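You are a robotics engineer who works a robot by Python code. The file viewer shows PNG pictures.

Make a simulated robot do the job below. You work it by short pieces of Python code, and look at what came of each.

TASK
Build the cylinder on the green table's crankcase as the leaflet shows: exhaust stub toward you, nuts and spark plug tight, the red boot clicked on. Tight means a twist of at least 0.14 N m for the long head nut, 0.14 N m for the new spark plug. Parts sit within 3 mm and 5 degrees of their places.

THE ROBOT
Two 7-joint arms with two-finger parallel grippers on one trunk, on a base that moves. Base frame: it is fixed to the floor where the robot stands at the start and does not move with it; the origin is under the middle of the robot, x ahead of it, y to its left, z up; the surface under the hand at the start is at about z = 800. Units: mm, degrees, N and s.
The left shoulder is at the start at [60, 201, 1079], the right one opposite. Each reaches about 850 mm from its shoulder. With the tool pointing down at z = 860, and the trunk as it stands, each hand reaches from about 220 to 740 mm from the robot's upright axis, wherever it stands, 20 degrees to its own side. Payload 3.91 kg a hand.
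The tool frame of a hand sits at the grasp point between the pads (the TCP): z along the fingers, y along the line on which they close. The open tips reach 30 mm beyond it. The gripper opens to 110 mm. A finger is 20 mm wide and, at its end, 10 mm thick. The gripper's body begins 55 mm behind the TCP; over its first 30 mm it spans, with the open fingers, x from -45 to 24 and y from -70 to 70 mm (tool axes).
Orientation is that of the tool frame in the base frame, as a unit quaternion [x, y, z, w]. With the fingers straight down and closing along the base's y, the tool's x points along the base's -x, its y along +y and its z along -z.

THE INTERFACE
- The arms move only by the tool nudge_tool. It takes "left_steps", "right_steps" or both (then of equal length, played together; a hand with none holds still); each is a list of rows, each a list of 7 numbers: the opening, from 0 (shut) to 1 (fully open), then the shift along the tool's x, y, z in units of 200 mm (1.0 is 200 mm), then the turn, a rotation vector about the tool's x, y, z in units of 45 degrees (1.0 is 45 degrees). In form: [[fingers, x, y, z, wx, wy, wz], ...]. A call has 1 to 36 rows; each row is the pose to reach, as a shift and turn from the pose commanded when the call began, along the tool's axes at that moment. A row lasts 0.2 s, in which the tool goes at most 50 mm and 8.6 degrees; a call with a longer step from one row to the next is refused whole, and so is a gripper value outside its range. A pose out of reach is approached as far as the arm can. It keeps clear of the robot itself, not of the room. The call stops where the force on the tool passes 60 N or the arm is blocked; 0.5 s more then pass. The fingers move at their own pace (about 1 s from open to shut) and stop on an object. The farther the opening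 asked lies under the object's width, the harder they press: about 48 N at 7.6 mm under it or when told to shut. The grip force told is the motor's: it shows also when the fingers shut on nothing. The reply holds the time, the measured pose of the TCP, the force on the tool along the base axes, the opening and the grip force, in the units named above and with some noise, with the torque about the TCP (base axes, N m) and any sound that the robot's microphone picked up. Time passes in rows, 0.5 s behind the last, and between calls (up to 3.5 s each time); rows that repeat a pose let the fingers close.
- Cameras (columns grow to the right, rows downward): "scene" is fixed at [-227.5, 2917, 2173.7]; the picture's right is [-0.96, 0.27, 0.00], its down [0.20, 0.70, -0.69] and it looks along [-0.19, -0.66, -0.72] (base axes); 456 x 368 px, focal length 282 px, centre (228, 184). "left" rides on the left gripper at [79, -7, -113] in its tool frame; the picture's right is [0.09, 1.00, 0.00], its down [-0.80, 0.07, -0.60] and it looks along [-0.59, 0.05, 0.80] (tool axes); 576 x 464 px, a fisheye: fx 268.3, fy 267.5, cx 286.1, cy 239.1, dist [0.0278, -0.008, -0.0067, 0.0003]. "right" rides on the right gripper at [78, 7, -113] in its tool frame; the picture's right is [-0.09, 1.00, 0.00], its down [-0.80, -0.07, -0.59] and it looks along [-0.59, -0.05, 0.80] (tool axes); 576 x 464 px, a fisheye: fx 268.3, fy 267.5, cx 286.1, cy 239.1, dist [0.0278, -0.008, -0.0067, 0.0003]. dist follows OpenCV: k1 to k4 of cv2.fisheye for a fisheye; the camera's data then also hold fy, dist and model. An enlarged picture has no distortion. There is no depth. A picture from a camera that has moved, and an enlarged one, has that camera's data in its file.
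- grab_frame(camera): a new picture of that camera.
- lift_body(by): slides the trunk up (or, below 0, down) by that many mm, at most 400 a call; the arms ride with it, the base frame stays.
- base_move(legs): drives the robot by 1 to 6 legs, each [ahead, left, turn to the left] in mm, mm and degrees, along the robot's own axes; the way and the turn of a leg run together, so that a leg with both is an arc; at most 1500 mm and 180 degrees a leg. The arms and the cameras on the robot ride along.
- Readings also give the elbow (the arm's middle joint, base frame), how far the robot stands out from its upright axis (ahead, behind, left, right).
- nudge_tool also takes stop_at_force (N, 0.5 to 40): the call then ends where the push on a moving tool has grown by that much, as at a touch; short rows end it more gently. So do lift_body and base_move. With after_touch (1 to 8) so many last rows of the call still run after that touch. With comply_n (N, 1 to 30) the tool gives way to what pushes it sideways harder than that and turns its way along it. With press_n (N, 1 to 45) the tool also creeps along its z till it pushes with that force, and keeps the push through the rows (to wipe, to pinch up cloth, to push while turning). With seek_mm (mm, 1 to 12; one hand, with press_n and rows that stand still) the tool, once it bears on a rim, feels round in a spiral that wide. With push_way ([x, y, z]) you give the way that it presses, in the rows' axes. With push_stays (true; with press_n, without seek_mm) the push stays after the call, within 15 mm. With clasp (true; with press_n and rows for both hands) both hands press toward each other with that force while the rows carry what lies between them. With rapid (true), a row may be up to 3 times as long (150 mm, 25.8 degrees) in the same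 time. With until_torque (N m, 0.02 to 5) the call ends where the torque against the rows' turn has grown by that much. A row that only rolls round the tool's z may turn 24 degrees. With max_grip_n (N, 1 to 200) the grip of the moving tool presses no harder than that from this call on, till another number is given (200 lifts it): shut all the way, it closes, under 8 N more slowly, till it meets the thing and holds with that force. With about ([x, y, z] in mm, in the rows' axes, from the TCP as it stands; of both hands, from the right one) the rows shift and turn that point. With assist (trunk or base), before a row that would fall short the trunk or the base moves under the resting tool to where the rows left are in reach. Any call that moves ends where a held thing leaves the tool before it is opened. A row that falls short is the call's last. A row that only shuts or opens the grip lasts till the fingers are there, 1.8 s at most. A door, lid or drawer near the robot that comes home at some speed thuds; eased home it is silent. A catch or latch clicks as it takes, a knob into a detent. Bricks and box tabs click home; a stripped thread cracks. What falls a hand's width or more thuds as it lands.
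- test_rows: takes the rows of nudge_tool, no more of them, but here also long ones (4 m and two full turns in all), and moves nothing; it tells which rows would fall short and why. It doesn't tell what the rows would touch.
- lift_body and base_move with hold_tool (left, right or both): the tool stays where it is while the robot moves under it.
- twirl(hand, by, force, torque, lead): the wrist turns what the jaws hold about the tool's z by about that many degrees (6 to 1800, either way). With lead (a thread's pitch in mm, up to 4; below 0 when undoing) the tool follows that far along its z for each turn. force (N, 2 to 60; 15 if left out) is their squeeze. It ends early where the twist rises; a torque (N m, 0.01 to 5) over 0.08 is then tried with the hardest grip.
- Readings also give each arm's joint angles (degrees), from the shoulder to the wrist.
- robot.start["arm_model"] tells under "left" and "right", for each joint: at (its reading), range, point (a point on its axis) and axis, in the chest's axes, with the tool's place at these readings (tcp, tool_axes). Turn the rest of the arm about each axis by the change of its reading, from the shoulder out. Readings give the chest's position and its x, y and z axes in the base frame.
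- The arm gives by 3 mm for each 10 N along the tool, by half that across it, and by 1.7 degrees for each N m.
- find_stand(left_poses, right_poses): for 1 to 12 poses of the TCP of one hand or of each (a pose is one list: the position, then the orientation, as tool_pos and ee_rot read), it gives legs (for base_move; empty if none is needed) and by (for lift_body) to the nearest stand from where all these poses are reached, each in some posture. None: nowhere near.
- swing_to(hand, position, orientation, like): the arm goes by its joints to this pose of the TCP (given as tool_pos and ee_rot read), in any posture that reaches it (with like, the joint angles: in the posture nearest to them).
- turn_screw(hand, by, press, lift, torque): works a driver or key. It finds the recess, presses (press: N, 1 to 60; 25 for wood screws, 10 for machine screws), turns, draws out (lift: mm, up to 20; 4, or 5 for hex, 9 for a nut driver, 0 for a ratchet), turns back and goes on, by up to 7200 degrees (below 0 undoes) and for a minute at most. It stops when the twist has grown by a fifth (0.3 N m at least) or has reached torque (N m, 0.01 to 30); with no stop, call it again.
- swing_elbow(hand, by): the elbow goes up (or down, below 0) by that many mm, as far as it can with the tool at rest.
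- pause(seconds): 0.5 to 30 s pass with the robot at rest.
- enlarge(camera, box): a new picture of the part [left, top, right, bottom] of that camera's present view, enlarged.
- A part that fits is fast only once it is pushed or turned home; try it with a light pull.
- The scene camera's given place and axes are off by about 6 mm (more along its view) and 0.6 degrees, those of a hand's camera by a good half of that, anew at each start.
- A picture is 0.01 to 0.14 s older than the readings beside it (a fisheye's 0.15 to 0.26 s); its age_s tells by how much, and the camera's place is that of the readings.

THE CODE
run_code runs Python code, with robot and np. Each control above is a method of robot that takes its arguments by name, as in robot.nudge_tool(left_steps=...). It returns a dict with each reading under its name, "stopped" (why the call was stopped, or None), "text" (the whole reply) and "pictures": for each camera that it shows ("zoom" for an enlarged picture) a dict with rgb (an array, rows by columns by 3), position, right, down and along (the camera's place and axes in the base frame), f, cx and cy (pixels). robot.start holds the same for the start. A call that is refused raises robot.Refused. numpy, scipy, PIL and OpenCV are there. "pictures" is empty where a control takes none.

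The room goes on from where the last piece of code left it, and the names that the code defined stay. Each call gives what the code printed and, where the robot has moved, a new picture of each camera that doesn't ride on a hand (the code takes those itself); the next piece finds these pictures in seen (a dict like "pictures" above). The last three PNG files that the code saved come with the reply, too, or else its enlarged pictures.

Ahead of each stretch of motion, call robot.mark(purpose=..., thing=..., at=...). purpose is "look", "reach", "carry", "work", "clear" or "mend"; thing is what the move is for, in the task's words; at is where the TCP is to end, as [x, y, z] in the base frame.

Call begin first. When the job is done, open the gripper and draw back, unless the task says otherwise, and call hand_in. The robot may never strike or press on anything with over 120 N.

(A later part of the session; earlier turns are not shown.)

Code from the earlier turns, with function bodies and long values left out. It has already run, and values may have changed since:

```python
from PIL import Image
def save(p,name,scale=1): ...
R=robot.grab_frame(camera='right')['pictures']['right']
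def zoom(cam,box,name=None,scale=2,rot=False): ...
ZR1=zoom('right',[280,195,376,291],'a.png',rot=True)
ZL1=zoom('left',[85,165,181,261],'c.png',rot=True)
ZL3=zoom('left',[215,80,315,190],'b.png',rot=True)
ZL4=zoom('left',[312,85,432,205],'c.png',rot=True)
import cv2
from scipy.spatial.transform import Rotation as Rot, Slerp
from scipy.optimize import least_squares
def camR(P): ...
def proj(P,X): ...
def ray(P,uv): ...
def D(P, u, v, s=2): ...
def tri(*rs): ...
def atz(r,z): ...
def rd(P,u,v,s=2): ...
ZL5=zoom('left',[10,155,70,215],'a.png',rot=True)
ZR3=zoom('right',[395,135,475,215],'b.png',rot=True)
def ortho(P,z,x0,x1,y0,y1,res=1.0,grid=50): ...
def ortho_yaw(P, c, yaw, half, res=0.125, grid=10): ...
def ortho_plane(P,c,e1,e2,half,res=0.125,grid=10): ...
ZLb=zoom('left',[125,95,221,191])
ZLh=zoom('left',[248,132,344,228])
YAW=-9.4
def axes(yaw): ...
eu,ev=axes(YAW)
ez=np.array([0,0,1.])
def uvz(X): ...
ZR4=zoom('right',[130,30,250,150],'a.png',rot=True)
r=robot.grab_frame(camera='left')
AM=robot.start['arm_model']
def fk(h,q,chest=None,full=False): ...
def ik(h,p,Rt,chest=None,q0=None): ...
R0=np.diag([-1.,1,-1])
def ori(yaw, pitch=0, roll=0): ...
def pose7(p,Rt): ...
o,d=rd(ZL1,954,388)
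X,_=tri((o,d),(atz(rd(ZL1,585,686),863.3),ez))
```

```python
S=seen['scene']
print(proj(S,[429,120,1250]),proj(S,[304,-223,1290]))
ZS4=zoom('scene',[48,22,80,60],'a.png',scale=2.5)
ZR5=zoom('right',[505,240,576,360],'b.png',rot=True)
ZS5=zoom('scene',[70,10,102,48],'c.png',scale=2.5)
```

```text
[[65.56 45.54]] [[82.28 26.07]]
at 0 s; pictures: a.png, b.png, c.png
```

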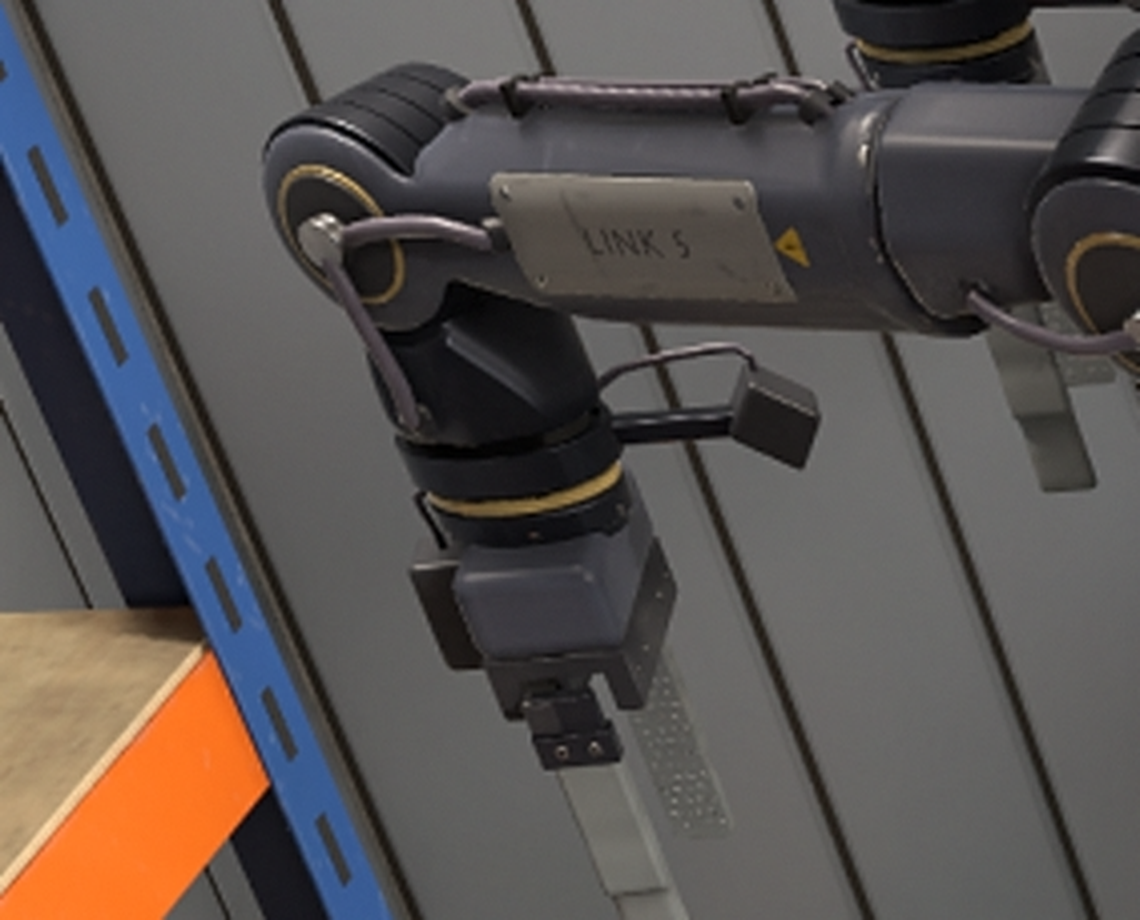

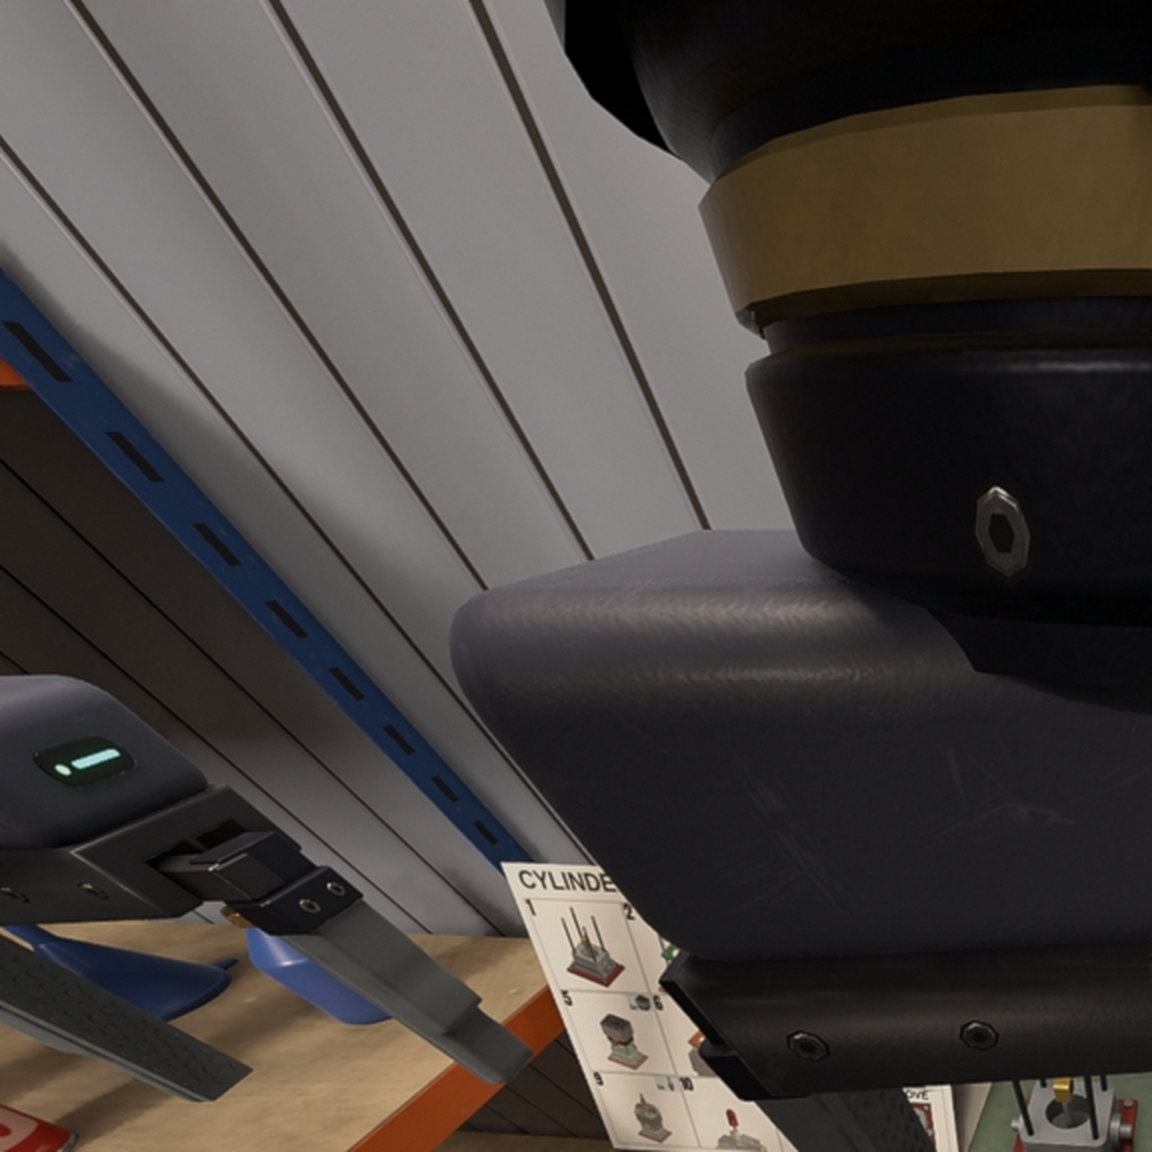

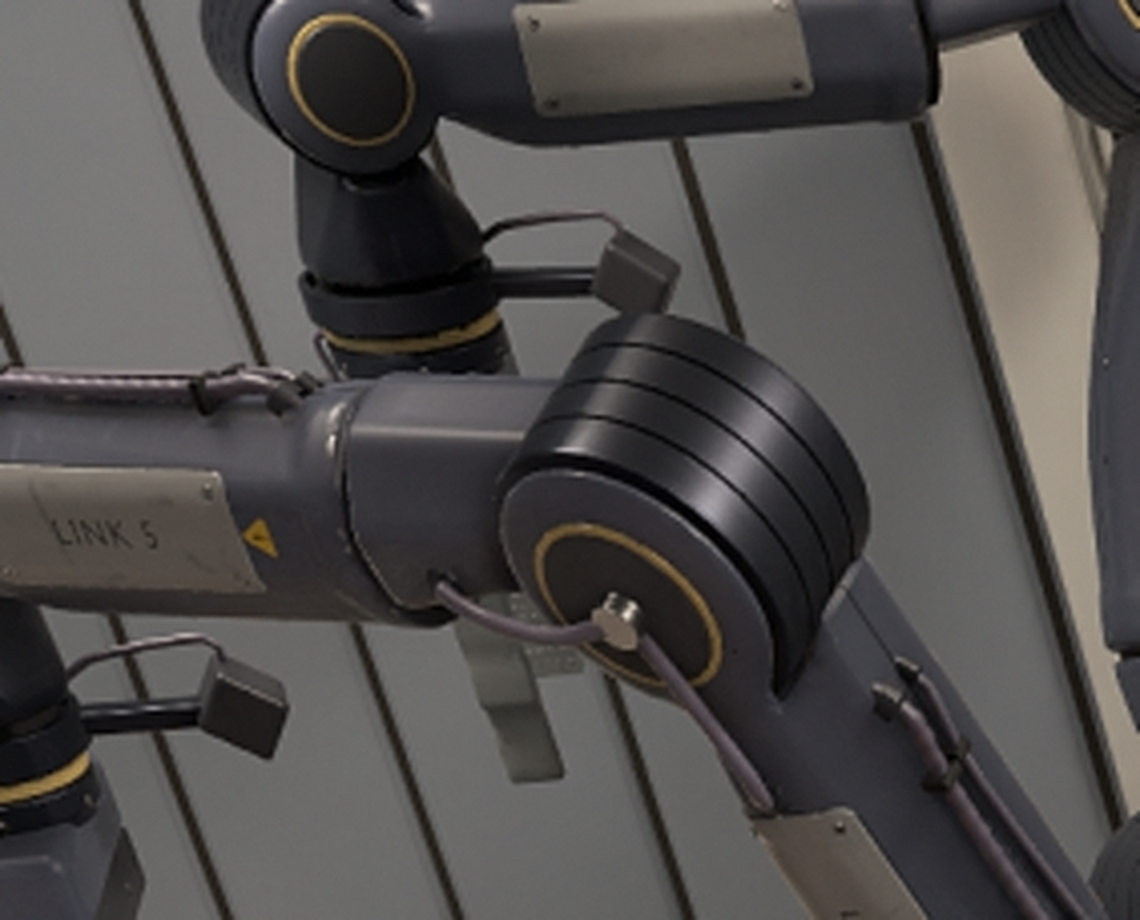

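```python
import time
from scipy.ndimage import map_coordinates, gaussian_filter
CAL={'left':np.zeros(6),'right':np.zeros(6),'scene':np.zeros(6)}
def cor(P,d=None):
    d=CAL[P['cam']] if d is None else d
    Q=dict(P); R_=P['R0']; Q['position']=P['p0']+R_@d[:3]; Rn=R_@Rot.from_rotvec(np.radians(d[3:])).as_matrix()
    Q['right'],Q['down'],Q['along']=Rn.T; return Q
def tag(P,cam):
    P=dict(P); P['cam']=cam;P['p0']=np.array(P['position'],float);P['R0']=camR(P); return cor(P)
def grab(cam): return tag(robot.grab_frame(camera=cam)['pictures'][cam],cam)
def look(cam,X,half=48,F=None):
    F=F or grab(cam); u,v=proj(F,X)[0]; h,w=F['rgb'].shape[:2]
    u=int(round(np.clip(u,half,w-half)));v=int(round(np.clip(v,half,h-half)))
    return tag(robot.enlarge(camera=cam,box=[u-half,v-half,u+half,v+half])['pictures']['zoom'],cam)
def show(P,name,s=2,rot=None,pts=None):
    im=Image.fromarray(P['rgb'].astype('uint8')); im=np.array(im.resize((int(im.width*s),int(im.height*s)),Image.LANCZOS))
    if pts is not None:
        for u,v in proj(P,pts)*s:
            if abs(u)<1e4 and abs(v)<1e4: cv2.circle(im,(int(u*8-4),int(v*8-4)),8,(0,255,255),-1,cv2.LINE_AA,3)
    if rot is None: rot=P['cam']!='scene'
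    if rot: im=im[::-1,::-1]
    if name: Image.fromarray(im).save(name)
    return im
def basis(n):
    n=np.array(n,float);n/=np.linalg.norm(n); a=eu if abs(n@eu)<0.9 else ev
    e1=a-n*(a@n);e1/=np.linalg.norm(e1); return e1,np.cross(n,e1)
def ring(c,r,n=ez,k=48):
    e1,e2=basis(n);t=np.linspace(0,2*np.pi,k,endpoint=False); return np.array(c,float)+r*(np.outer(np.cos(t),e1)+np.outer(np.sin(t),e2))
def circ(P,c,r,n=ez,search=4,rtol=0.6,arc=None):
    e1,e2=basis(n); c=np.array(c,float); res=0.1 if r<12 else 0.2; half=r+search+3; N=int(round(2*half/res)); half=N*res/2
    im=ortho_plane(P,c,e1,e2,half,res,0); f=np.sqrt(im.astype(float)+4)
    gy=gaussian_filter(f,(1.5,1.5,0),order=(1,0,0));gx=gaussian_filter(f,(1.5,1.5,0),order=(0,1,0))
    t=np.linspace(0,2*np.pi,72,endpoint=False) if arc is None else np.radians(np.linspace(arc[0],arc[1],72))
    dr,dc=-np.cos(t),-np.sin(t); m=(N-1)/2
    G=[np.linalg.norm(gy*a+gx*b,axis=2) for a,b in zip(dr,dc)]
    k=int(search/res); best=(-1,)
    for rr in np.arange(r-rtol,r+rtol+1e-6,0.2):
        acc=np.zeros((2*k+1,2*k+1))
        for g,a,b in zip(G,dr,dc):
            i=int(round(m+a*rr/res));j=int(round(m+b*rr/res)); acc+=np.sqrt(g[i-k:i+k+1,j-k:j+k+1])
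        i,j=np.unravel_index(acc.argmax(),acc.shape)
        if acc.max()>best[0]: best=(acc.max(),m+i-k,m+j-k,rr/res)
    _,ci,cj,rr=best; s=np.arange(-6,6.01,0.2); pts=[];w=[]
    for g,a,b in zip(G,dr,dc):
        pr=map_coordinates(g,[ci+a*(rr+s),cj+b*(rr+s)],order=1); q=pr.argmax(); sel=(pr>0.7*pr[q])&(abs(s-s[q])<3)
        ss=(s[sel]*(pr[sel]-0.7*pr[q])).sum()/max((pr[sel]-0.7*pr[q]).sum(),1e-9); pts.append((ci+a*(rr+ss),cj+b*(rr+ss)));w.append(pr[q])
    pts=np.array(pts);w=np.minimum(np.array(w)/max(np.median(w),1e-9),1)
    so=least_squares(lambda x:w*(np.hypot(pts[:,0]-x[0],pts[:,1]-x[1])-x[2]),[ci,cj,rr],loss='cauchy',f_scale=0.7)
    x=so.x; e=np.abs(np.hypot(pts[:,0]-x[0],pts[:,1]-x[1])-x[2])*res
    C=c+(m-x[0])*res*e1+(m-x[1])*res*e2
    vis=cv2.resize(im,(190,190));sc=190/N
    for a,b in zip(dr[::3],dc[::3]): cv2.circle(vis,(int((x[1]+.5+b*x[2])*sc),int((x[0]+.5+a*x[2])*sc)),1,(0,255,255),-1)
    return C,x[2]*res,float((e<0.2).mean()),vis
def montage(ims,name,cols=6):
    if not ims: return
    ims=list(ims)+[np.zeros_like(ims[0])]*((-len(ims))%cols if len(ims)>cols else 0)
    Image.fromarray(np.vstack([np.hstack(ims[i:i+cols]) for i in range(0,len(ims),cols)])).save(name)
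def W(u,v,z): return u*eu+v*ev+z*ez
FE={}
def four(nm,c,yaw,r):
    a,b=axes(yaw)
    for k,(i,j) in dict(FL=(-1,1),FR=(-1,-1),BL=(1,1),BR=(1,-1)).items(): FE[nm+k]=[np.array(c,float)+35.6*(i*a+j*b),r]
four('bar',[490.7,-69,887.5],-14.8,4.7);four('head',[557.5,146.7,816.7],-9.6,5.0);four('grn',[473.5,345.5,813],-9.4,4.7);four('org',[455.4,234.1,813],-9.4,4.7)
FE.update(boss=[np.array([557.5,146.7,828.9]),7.3],nutA=[np.array([385.6,-59.3,826]),4.0],nutB=[np.array([439.9,141.9,826.5]),4.0],nutC=[atz(rd(ZL3,875,101),826.5),4.0],nutD=[np.array([576,-510.4,826.5]),4.0],
 boot=[np.array([481.5,45.1,846.8]),6.0],knurl=[np.array([456,-178.4,819]),4.8],plate=[atz(rd(ZR4,333,37),820),4.5],case=[W(648.3,-50.3,863.3),24.5])
OBS=[];VIEW=[0]
def observe(cam,names,name='m.png',minq=0.75,search=4,quiet=False):
    F=grab(cam); Zs=[];vis=[];VIEW[0]+=1;out={}
    for nm in names:
        X,r=FE[nm]; Z=None
        for z in Zs:
            uv=proj(z,ring(X,r+search+3))
            if uv.min()>0 and uv.max()<z['rgb'].shape[0]: Z=z;break
        if Z is None: Z=look(cam,X,48,F);Zs.append(Z)
        C,rr,q,v=circ(Z,X,r,search=search); ok=q>=minq
        cv2.putText(v,f'{nm} {rr:.2f} {q:.2f}',(2,12),0,0.42,(255,255,0) if ok else (255,0,0),1);vis.append(v)
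        if ok:
            d=camR(Z).T@(C-Z['position']); OBS.append(dict(nm=nm,cam=cam,view=VIEW[0],p0=Z['p0'],R0=Z['R0'],d=d/np.linalg.norm(d))); out[nm]=C
        if not quiet: print(nm,C,C-X,round(rr,2),round(q,2))
    montage(vis,name); return out
t0=time.time()
observe('left',['barFL','barFR','barBR','headFL','headFR','headBL','headBR','boss','grnFL','grnFR','grnBL','grnBR','orgFL','orgFR','orgBL','orgBR','nutA','nutB','nutC','nutD','boot','knurl','plate'],'a.png',quiet=True)
observe('right',['barFR','barBR','headFR','headBL','boss','grnFL','grnFR','grnBL','grnBR','orgFL','orgFR','orgBL','orgBR','nutA','nutB','boot','knurl','plate','case'],'b.png',quiet=True)
print(time.time()-t0)
```

```text
16.10340976715088
at 0 s; pictures: a.png, b.png
```

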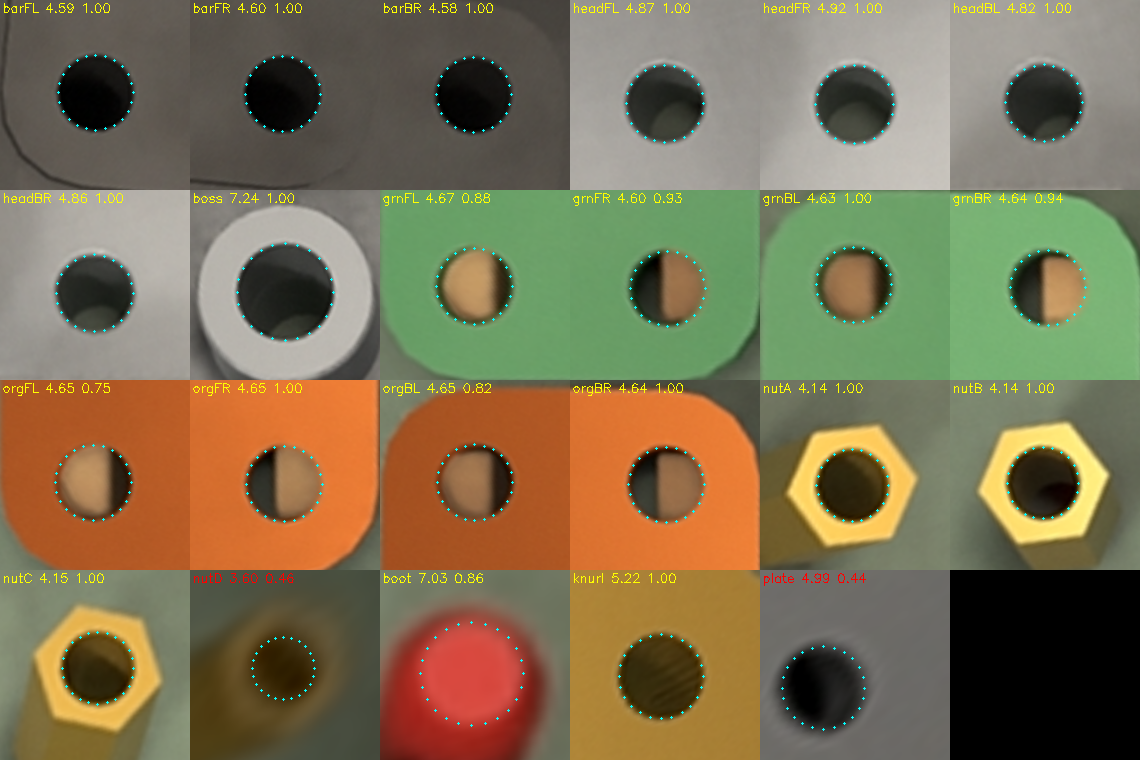

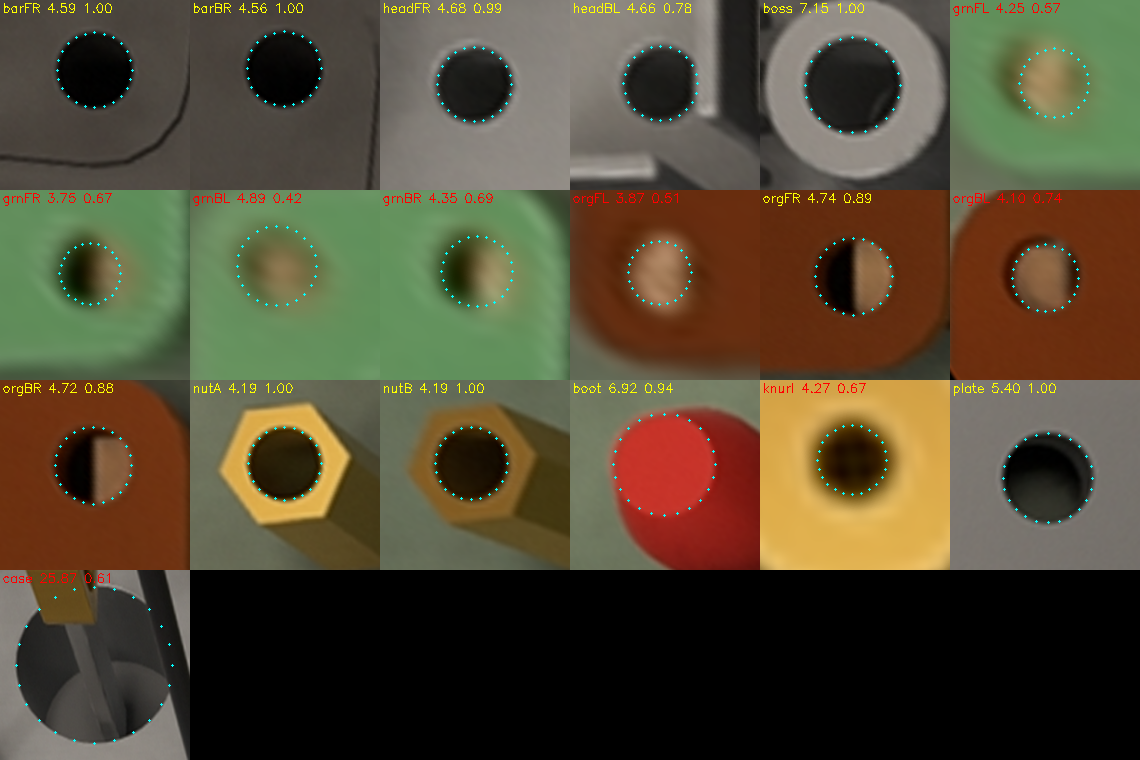

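```python
def lookat(cam,X,rad,F=None,minhalf=20):
    F=F or grab(cam); X=np.array(X,float); n=X-F['position']; uv=proj(F,ring(X,rad,n)); half=int(np.clip(np.abs(uv-proj(F,X)).max()+3,minhalf,220))
    return look(cam,X,half,F)
def observe(cam,names,name='m.png',minq=0.75,search=4,quiet=False):
    F=grab(cam); vis=[];VIEW[0]+=1;out={}
    for nm in names:
        X,r=FE[nm]; uv=proj(F,X)[0]
        if not(20<uv[0]<556 and 15<uv[1]<285): continue
        try: Z=lookat(cam,X,r+search+4,F)
        except robot.Refused as e: print(nm,e); continue
        C,rr,q,v=circ(Z,X,r,search=search); ok=q>=minq and abs(rr-r)<0.45
        cv2.putText(v,f'{nm} {rr:.2f} {q:.2f}',(2,12),0,0.42,(255,255,0) if ok else (255,0,0),1);vis.append(v)
        if ok:
            d=camR(Z).T@(C-Z['position']); OBS.append(dict(nm=nm,cam=cam,view=VIEW[0],p0=Z['p0'],R0=Z['R0'],d=d/np.linalg.norm(d))); out[nm]=C
        if not quiet: print(nm,C,C-X,round(rr,2),round(q,2))
    montage([cv2.resize(v,(130,130),interpolation=cv2.INTER_AREA) for v in vis],name,8); return out
OBS.clear();VIEW[0]=0
FE['boot'][1]=7.0;FE['knurl'][1]=5.2;FE['plate'][1]=5.45;FE['case'][1]=25.8
for k in 'ABCD':FE['nut'+k][1]=4.17
observe('left',['barFL','barFR','barBR','headFL','headFR','headBL','headBR','boss','grnFL','grnFR','grnBL','grnBR','orgFL','orgFR','orgBL','orgBR','nutA','nutB','nutC','nutD','boot','knurl','plate'],'a.png',quiet=True,search=5)
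observe('right',['barFR','barBR','headFR','boss','grnFL','grnFR','grnBL','grnBR','orgFL','orgFR','orgBL','orgBR','nutA','nutB','boot','knurl','plate'],'b.png',quiet=True)
ST=dict(robot.start)
GR={'left':1.0,'right':1.0}
def upd(r,h=None):
    ST.update({k:v for k,v in r.items() if k!='pictures'})
    import re
    extra=[l for l in r['text'].split('\n') if not re.match(r'(left_|right_|time_s|trunk travel|robot x|stands out|chest )',l)]
    print('t',r.get('time_s'),'stopped:',r['stopped'],extra)
    for k in ([h] if h else ['left','right']):
        p,Rt=cur(k); e=Rot.from_matrix(Rt@R0).as_euler('ZYX',degrees=True)
        print(' ',k,'uvz',uvz(p),'yaw-YAW,pitch,roll',np.array([e[0]-YAW,-e[1],e[2]]),'F',uvz(ST[k+'_force']),'M',uvz(ST[k+'_moment']),'w',ST[k+'_grip_width'],ST[k+'_finger_force'],'q',ST[k+'_joint angles'],'elbow',uvz(ST[k+'_elbow']).round())
    return r
def cur(h): return np.array(ST[h+'_tool_pos'],float),Rot.from_quat(ST[h+'_ee_rot']).as_matrix()
def chest(): return np.array(ST['chest position'],float),np.array(ST['chest axes'],float).T
def plan(h,wps,v=40,w=8.0,blend=25,hold=0,ease=True):
    # wps: list of (pos, R or None, opening mm or None); rounded corners, eased ends
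    p0,Rc=cur(h); P=[p0];Q=[Rc];G=[GR[h]]
    for p,Rt,g in wps: P.append(P[-1] if p is None else np.array(p,float));Q.append(Q[-1] if Rt is None else Rt);G.append(G[-1] if g is None else g/110)
    P=np.array(P); Qr=Rot.from_matrix(np.array(Q)); Ls=np.linalg.norm(np.diff(P,axis=0),axis=1)
    T=np.r_[0,np.cumsum([max(Ls[i]/v,np.degrees((Qr[i].inv()*Qr[i+1]).magnitude())/w,1e-3) for i in range(len(wps))])]
    sl=Slerp(T,Qr)
    def pos(t):
        for i in range(1,len(P)-1):
            b=min(blend,Ls[i-1]*0.45,Ls[i]*0.45)
            if b<0.5: continue
            ta=T[i]-(T[i]-T[i-1])*b/Ls[i-1];tb=T[i]+(T[i+1]-T[i])*b/Ls[i]
            if ta<t<tb:
                s=(t-ta)/(tb-ta);A=P[i]+(P[i-1]-P[i])*b/Ls[i-1];B=P[i]+(P[i+1]-P[i])*b/Ls[i]
                return (1-s)**2*A+2*s*(1-s)*P[i]+s*s*B
        return np.array([np.interp(t,T,P[:,k]) for k in range(3)])
    n=1
    while True:
        i=np.arange(n); st=np.minimum(1,np.minimum((i+1)*0.4,(n-i)*0.35)) if ease else np.ones(n)
        if st.sum()>=T[-1]: break
        n+=1
    ts=np.minimum(np.cumsum(st)/st.sum()*T[-1],T[-1]); rows=[]
    for t in ts:
        rv=(Qr[0].inv()*sl(t)).as_rotvec(degrees=True)
        rows.append([float(np.clip(np.interp(t,T,G),0,1))]+[float(x) for x in Rc.T@(pos(t)-p0)/200]+[float(x) for x in rv/45])
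    return rows+[rows[-1]]*hold
def send(h,rows,**kw):
    r=robot.nudge_tool(**{h+'_steps':rows},**kw); GR[h]=rows[-1][0]; return upd(r,h)
def go(h,wps,v=40,w=8.0,blend=25,hold=0,ease=True,**kw):
    return send(h,plan(h,wps,v,w,blend,hold,ease),**kw)
def test(h,wps,**kw):
    rows=plan(h,wps,**kw); print(len(rows),'rows:',robot.test_rows(**{h+'_steps':rows})['text'])
def mark(purpose,thing,at): robot.mark(purpose=purpose,thing=thing,at=[float(round(x,1)) for x in at])
ch=(W(110,9,1079),Rot.from_euler('z',YAW,degrees=True).as_matrix())
for h,p,o in [('left',W(410,418,837),ori(YAW+90)),('left',W(648,-50,892),ori(YAW+90)),('left',W(648,-50,1030),ori(YAW+90)),('left',W(411,139,860),ori(YAW+90)),('left',W(648,-50,1090),ori(YAW)),('right',W(432,-130,860),ori(YAW+90,45)),('right',W(648,-145,925),ori(YAW-90,-45)),('right',W(652,-410,848),ori(YAW-90)),('right',W(387,-91,850),ori(YAW))]:
    q,e,el=ik(h,p,o,ch); print(h,uvz(p),q.round(),round(e,2),uvz(el).round())
```

```text
left [410. 418. 837.] [ 16.  30. -30. 121.  -2.  19.  51.] 0.0 [ 332.  355. 1338.]
left [648. -50. 892.] [-37.  68. -18.  66.  -1.  57. 119.] 0.0 [ 418.   77. 1265.]
left [ 648.  -50. 1030.] [-39.  57. -15.  58.  -5.  76. 121.] 0.0 [ 390.  107. 1313.]
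left [411. 139. 860.] [-46.  44. -36. 134.  20.  15.  88.] 0.0 [ 330.  136. 1366.]
left [ 648.  -50. 1090.] [-32.  55.   3.  51. -19.  86.  38.] 0.0 [ 401.  140. 1314.]
right [ 432. -130.  860.] [ 65.  56.  52. 128. -41.  29. -75.] 0.01 [ 287. -495. 1171.]
right [ 648. -145.  925.] [ 8. 48. -5. 82. 33. 60. 59.] 0.0 [ 417. -304. 1279.]
right [ 652. -410.  848.] [ 13.  53. -20.  71.  -3.  50.  67.] 0.0 [ 430. -318. 1252.]
right [387. -91. 850.] [-42.  44. -22. 137. -17.  11.  41.] 0.01 [ 344. -129. 1362.]
at 0 s; pictures: a.png, b.png
```

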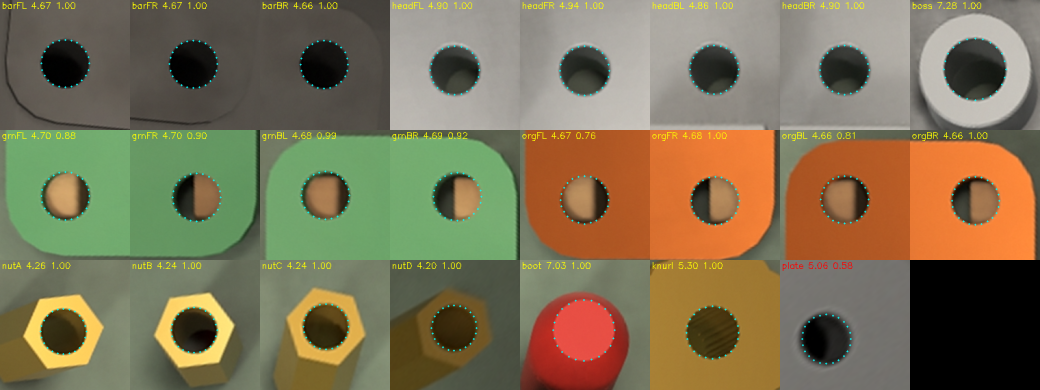

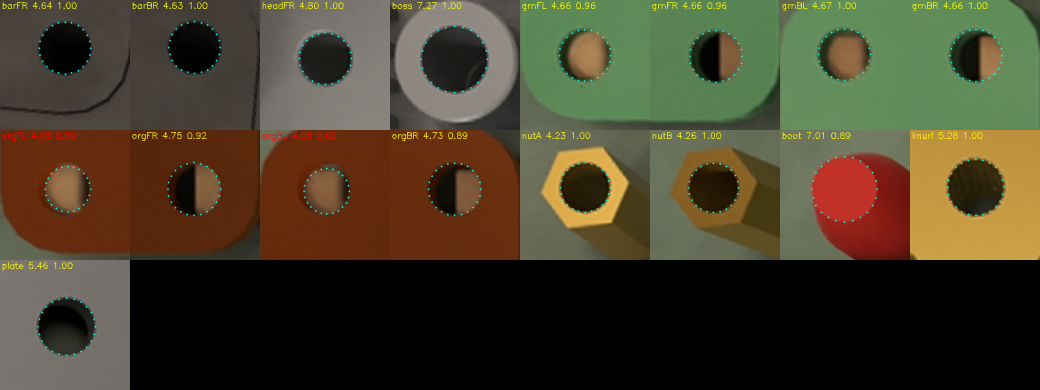

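```python
mark('reach','green gasket',W(540,129,1173))
r=upd(robot.base_move(legs=[[110,0,-9.4]])); print(r['text'])
L=grab('left');R=grab('right');show(L,'a.png',1.5);show(R,'b.png',1.5)
```

```text
t 1.5 stopped: None []
  left uvz [ 539.27  129.01 1172.3 ] yaw-YAW,pitch,roll [ 0.22 -0.11 -0.01] F [ 0.79  0.13 -0.3 ] M [-0.    0.01  0.03] w 109.9 0.1 q [-23.5, 18.2, 3.3, 84.4, -18.9, 87.1, 29.2] elbow [ 265.  280. 1394.]
  right uvz [ 415.04 -213.48 1206.4 ] yaw-YAW,pitch,roll [ 0.22 -0.24  0.1 ] F [-0.53 -0.49 -0.5 ] M [ 0.01  0.02 -0.01] w 110.1 0.1 q [-21.5, -8.6, -0.3, 101.2, -18.7, 94.8, 20.9] elbow [ 124. -325. 1388.]
time_s: 1.5
left_tool_pos: [553.1, 39.2, 1172.3]
left_ee_rot: [0.08, 0.997, 0.0, -0.001]
left_force: [0.8, 0.0, -0.3]
left_moment: [0.0, 0.01, 0.03]
left_grip_width: 109.9
left_finger_force: 0.1
left_joint angles: [-23.5, 18.2, 3.3, 84.4, -18.9, 87.1, 29.2]
left_elbow: [306.7, 232.6, 1394.3]
right_tool_pos: [374.6, -278.4, 1206.4]
right_ee_rot: [0.08, 0.997, 0.001, -0.002]
right_force: [-0.6, -0.4, -0.5]
right_moment: [0.01, 0.02, -0.01]
right_grip_width: 110.1
right_finger_force: 0.1
right_joint angles: [-21.5, -8.6, -0.3, 101.2, -18.7, 94.8, 20.9]
right_elbow: [69.5, -340.7, 1387.8]
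trunk travel left (down, up): [-523.0, 67.0]
robot x, y, heading: [108.9, -8.6, -9.3]
stands out: [482.0, 287.0, 345.0, 407.0]
chest position: [110.9, -10.6, 1079.1]
chest axes: [[0.9872, -0.1596, -0.0017], [0.1596, 0.9872, 0.0003], [0.0017, -0.0006, 1.0]]
at 2 s; pictures: scene, a.png, b.png
```

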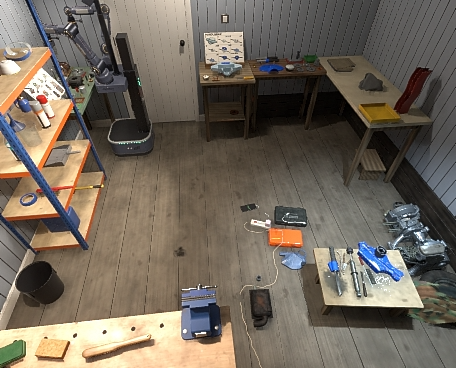

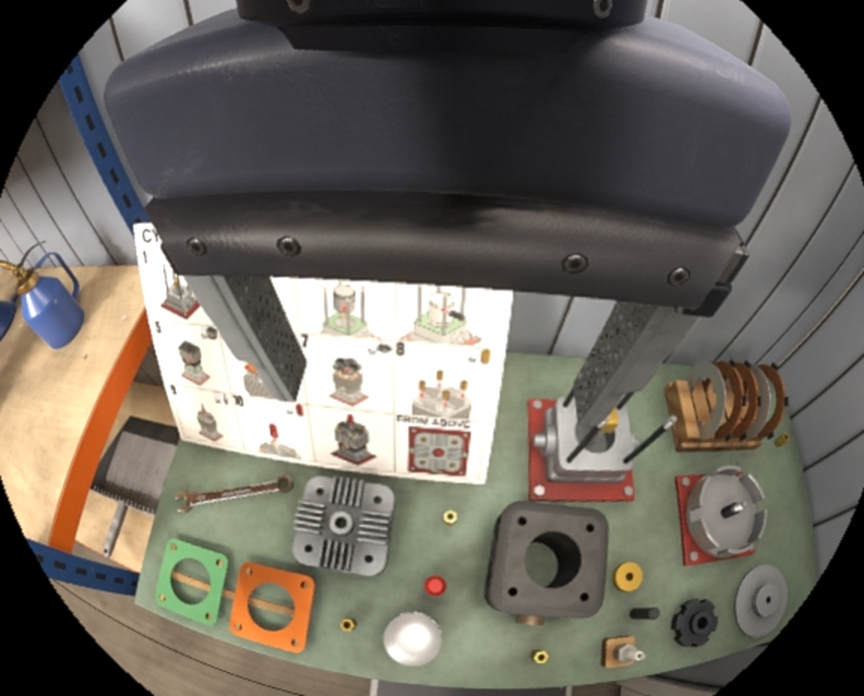

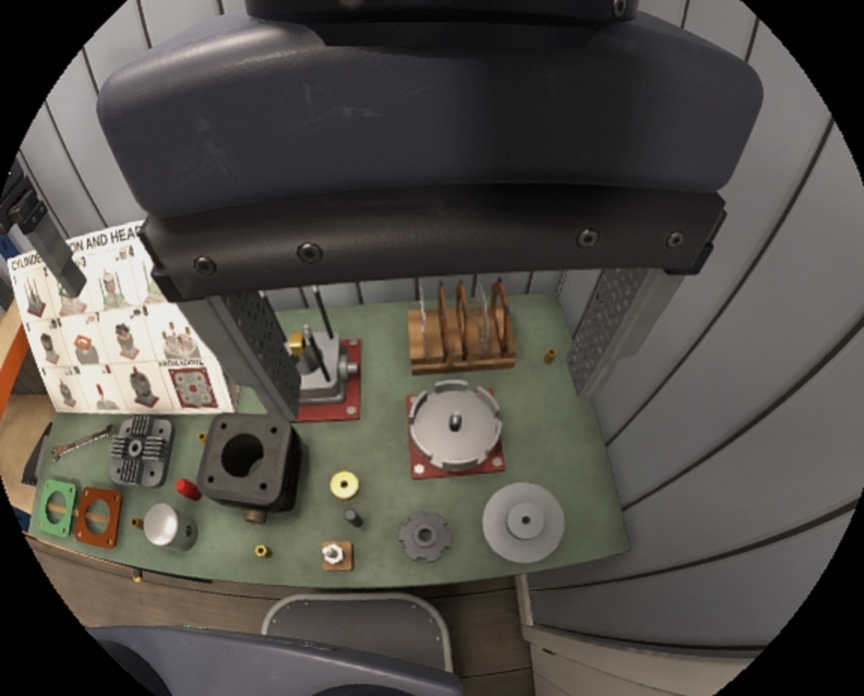

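```python
Z=zoom('left',[232,200,382,290],'a.png',rot=True)
Z=zoom('right',[455,190,575,320],'b.png',rot=True)
Zc=lookat('right',W(648,-50,915),75);show(Zc,'c.png',1.6)
```

```text
at 2 s; pictures: a.png, b.png, c.png
```

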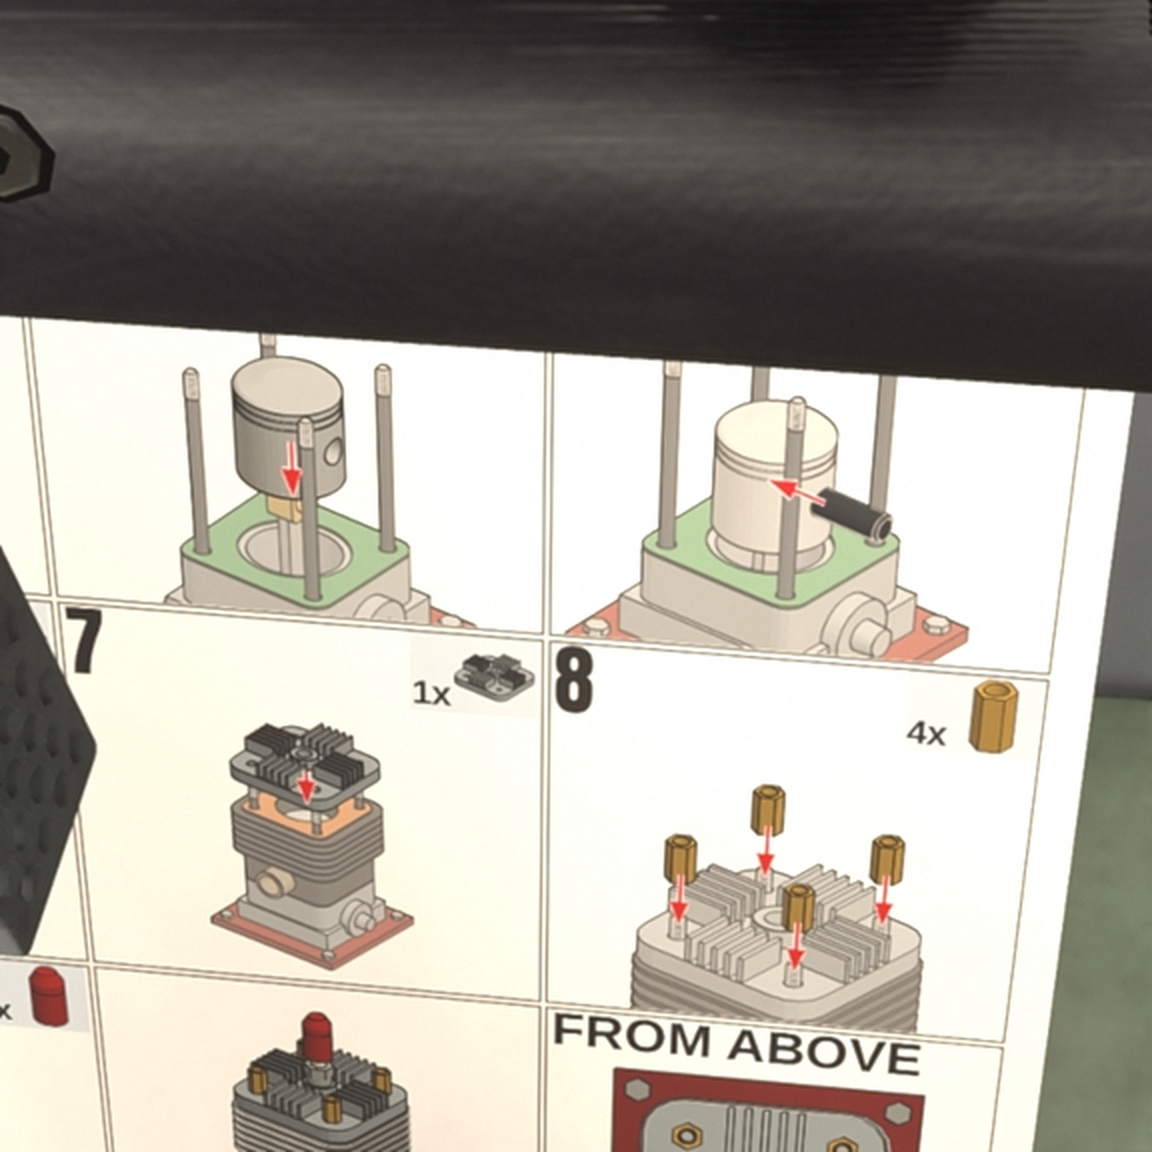

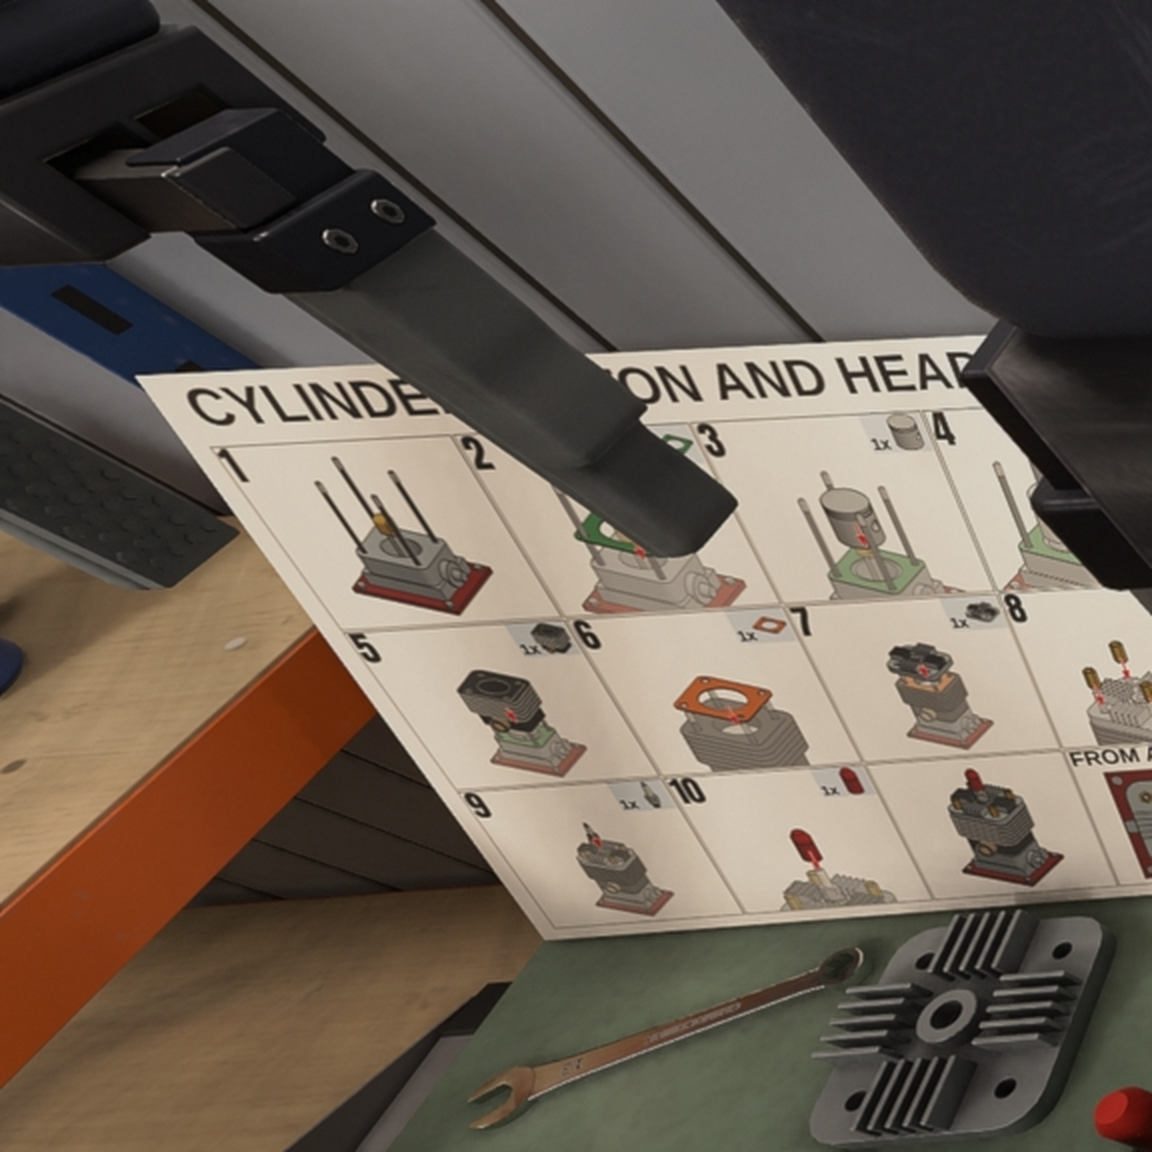

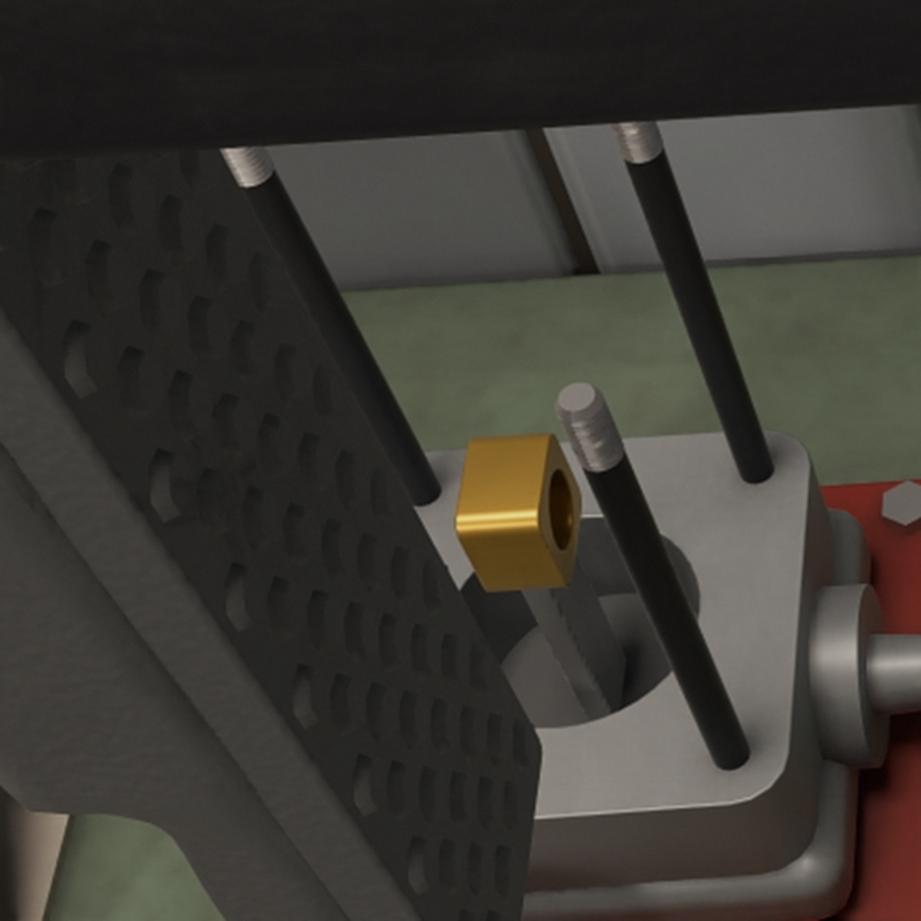

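```python
ALL=list(FE)
observe('left',[n for n in ALL if n!='case'],'a.png',quiet=True,search=5)
observe('right',[n for n in ALL if n not in('case','headFL','headBL')],'b.png',quiet=True,search=5)
def ba(apply=True,verbose=True,sp=0.3,sr=0.06):
    names=sorted({o['nm'] for o in OBS}); views=sorted({o['view'] for o in OBS}); ni={n:i for i,n in enumerate(names)};vi={v:i for i,v in enumerate(views)}
    ci=np.array([0 if o['cam']=='left' else 1 for o in OBS]);fi=np.array([ni[o['nm']] for o in OBS]);wi=np.array([vi[o['view']] for o in OBS])
    p0=np.array([o['p0'] for o in OBS]);Rs=np.array([o['R0'] for o in OBS]);d=np.array([o['d'] for o in OBS]);X0=np.array([FE[n][0] for n in names]);nf=len(names)
    tc=np.array([0,-5,137.])
    def f(x,raw=False):
        c=x[:12].reshape(2,6);X=x[12:12+3*nf].reshape(-1,3);V=x[12+3*nf:].reshape(-1,6)
        q=np.einsum('nji,nj->ni',Rs,X[fi]-p0)
        q=Rot.from_rotvec(-np.radians(V[wi,3:])).apply(q-V[wi,:3]-tc)+tc
        q=Rot.from_rotvec(-np.radians(c[ci,3:])).apply(q-c[ci,:3]); dist=np.linalg.norm(q,axis=1,keepdims=True)
        e=(q/dist-d)*dist
        if raw: return e
        e=e/(0.04+dist*2e-4); n=np.linalg.norm(e,axis=1,keepdims=True); e=e*np.sqrt(np.log1p((n/2.5)**2)+1e-12)/(n/2.5+1e-6)
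        return np.r_[e.ravel(),(c/[2.5,2.5,4,.3,.3,.3]).ravel(),(V/([sp]*3+[sr]*3)).ravel(),(X-X0).ravel()/30]
    s=least_squares(f,np.r_[CAL['left'],CAL['right'],X0.ravel(),np.zeros(6*len(views))]);x=s.x
    sd=np.sqrt(np.diag(np.linalg.inv(s.jac.T@s.jac)));e=np.linalg.norm(f(x,True),axis=1)
    print('left',x[:6],'sd',sd[:6]);print('right',x[6:12],'sd',sd[6:12]);print('res med/max',np.median(e).round(3),e.max().round(2),OBS[e.argmax()]['nm'],OBS[e.argmax()]['view'])
    V=x[12+3*nf:].reshape(-1,6)
    if verbose:
        for v in views: print(' view',v,V[vi[v]])
    if apply:
        CAL['left']=x[:6];CAL['right']=x[6:12]
        for n in names: FE[n][0]=x[12:12+3*nf].reshape(-1,3)[ni[n]]
    return {v:V[vi[v]] for v in views}
def sq(nm,src=None):
    P=np.array([(FE[nm+k][0] if src is None else src[nm+k]) for k in('FL','FR','BL','BR')]);c=P.mean(0);a=(P[2]+P[3]-P[0]-P[1])/2;b=(P[0]+P[2]-P[1]-P[3])/2
    yaw=(np.degrees(np.arctan2(a[1],a[0]))+np.degrees(np.arctan2(-b[0],b[1])))/2
    print(nm,uvz(c),'yaw-YAW',round(yaw-YAW,2),'pitch',np.linalg.norm(a).round(2),np.linalg.norm(b).round(2),'z',P[:,2]); return c,yaw
VV=ba()
for n in('bar','head','grn','org'): sq(n)
for n in ['boss','nutA','nutB','nutC','nutD','boot']: print(n,uvz(FE[n][0]))
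```

```text
left [ 0.02  1.83  1.46  0.3   0.24 -0.28] sd [1.96 1.83 2.5  0.15 0.17 0.16]
right [-3.44  0.94  1.83  0.17  0.35 -0.09] sd [1.49 1.62 2.3  0.14 0.17 0.16]
res med/max 0.033 0.12 nutD 1
 view 1 [ 0.15  0.46  0.34 -0.03  0.02  0.01]
 view 2 [ 0.01 -0.36  0.05  0.09 -0.03 -0.07]
 view 3 [-0.15 -0.43 -0.33  0.05 -0.01 -0.02]
 view 4 [-0.06  0.38 -0.04 -0.08  0.05  0.07]
bar [499.    12.56 882.98] yaw-YAW -5.06 pitch 71.75 71.73 z [883.2  882.96 882.98 882.76]
head [526.5  238.31 812.  ] yaw-YAW 0.21 pitch 71.72 71.66 z [812.3  811.75 812.26 811.71]
grn [409.75 420.63 809.6 ] yaw-YAW 0.3 pitch 71.76 71.73 z [809.95 809.69 809.55 809.23]
org [410.16 307.54 809.11] yaw-YAW 0.24 pitch 71.69 71.81 z [809.29 809.3  809.03 808.84]
boss [526.6  238.24 824.36]
nutA [390.94   4.36 821.66]
nutB [410.68 213.56 822.47]
nutC [549.79 115.71 821.78]
nutD [ 659.23 -413.66  819.27]
boot [468.61 124.6  841.98]
at 2 s; pictures: a.png, b.png
```

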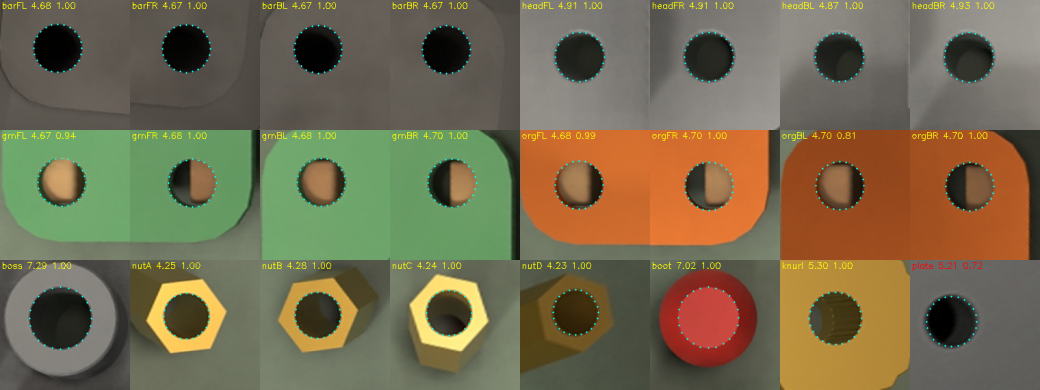

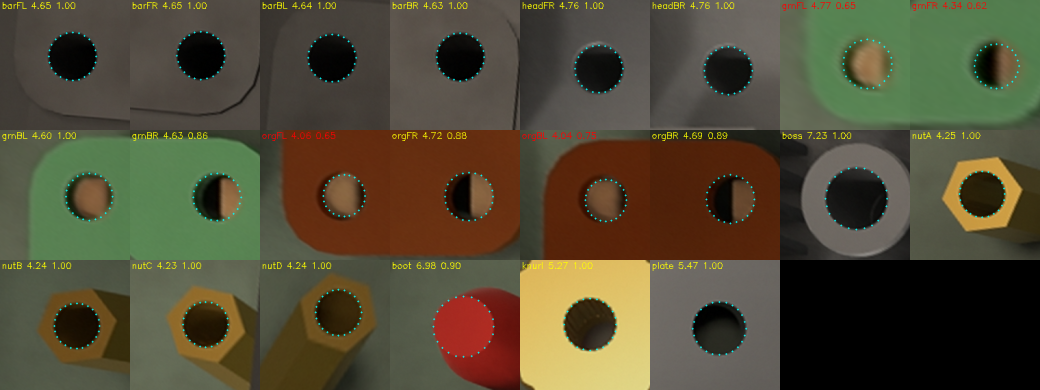

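```python
wps=[(W(410,420,905),ori(YAW+90.25),110)]
test('left',wps)
mark('reach','green gasket',W(410,420,835))
r=go('left',wps)
L=grab('left');show(L,'a.png',1.5)
observe('left',[n for n in ALL if n[:3] in('grn','org','hea','bos') or n in('nutB',)],'b.png',quiet=False,search=5)
```

```text
14 rows: every row is in reach
t 5.5 stopped: None ["left joints allow a turn about the tool's z of: [260.0, -180.0]"]
  left uvz [407.76 423.79 906.2 ] yaw-YAW,pitch,roll [89.99  0.07  0.09] F [0.49 0.08 0.2 ] M [ 0.   -0.01  0.01] w 109.9 0.0 q [13.6, 16.8, -28.0, 120.9, -14.5, 32.1, 61.6] elbow [ 263.  345. 1373.]
grnFL [445.15 384.25 809.95] [ 1.91 -4.82  0.  ] 4.81 0.96
grnFR [433.41 312.58 809.69] [ 1.63 -5.7   0.  ] 4.85 1.0
grnBL [516.92 372.69 809.55] [ 2.81 -5.17  0.  ] 4.81 0.93
grnBR [505.29 301.16 809.23] [ 2.63 -5.87  0.  ] 4.64 0.93
orgFL [427.01 272.15 809.29] [ 1.78 -5.42  0.  ] 3.82 0.57
orgBL [498.74 260.15 809.03] [ 2.75 -6.    0.  ] 4.1 0.47
at 5 s; pictures: scene, a.png, b.png
```

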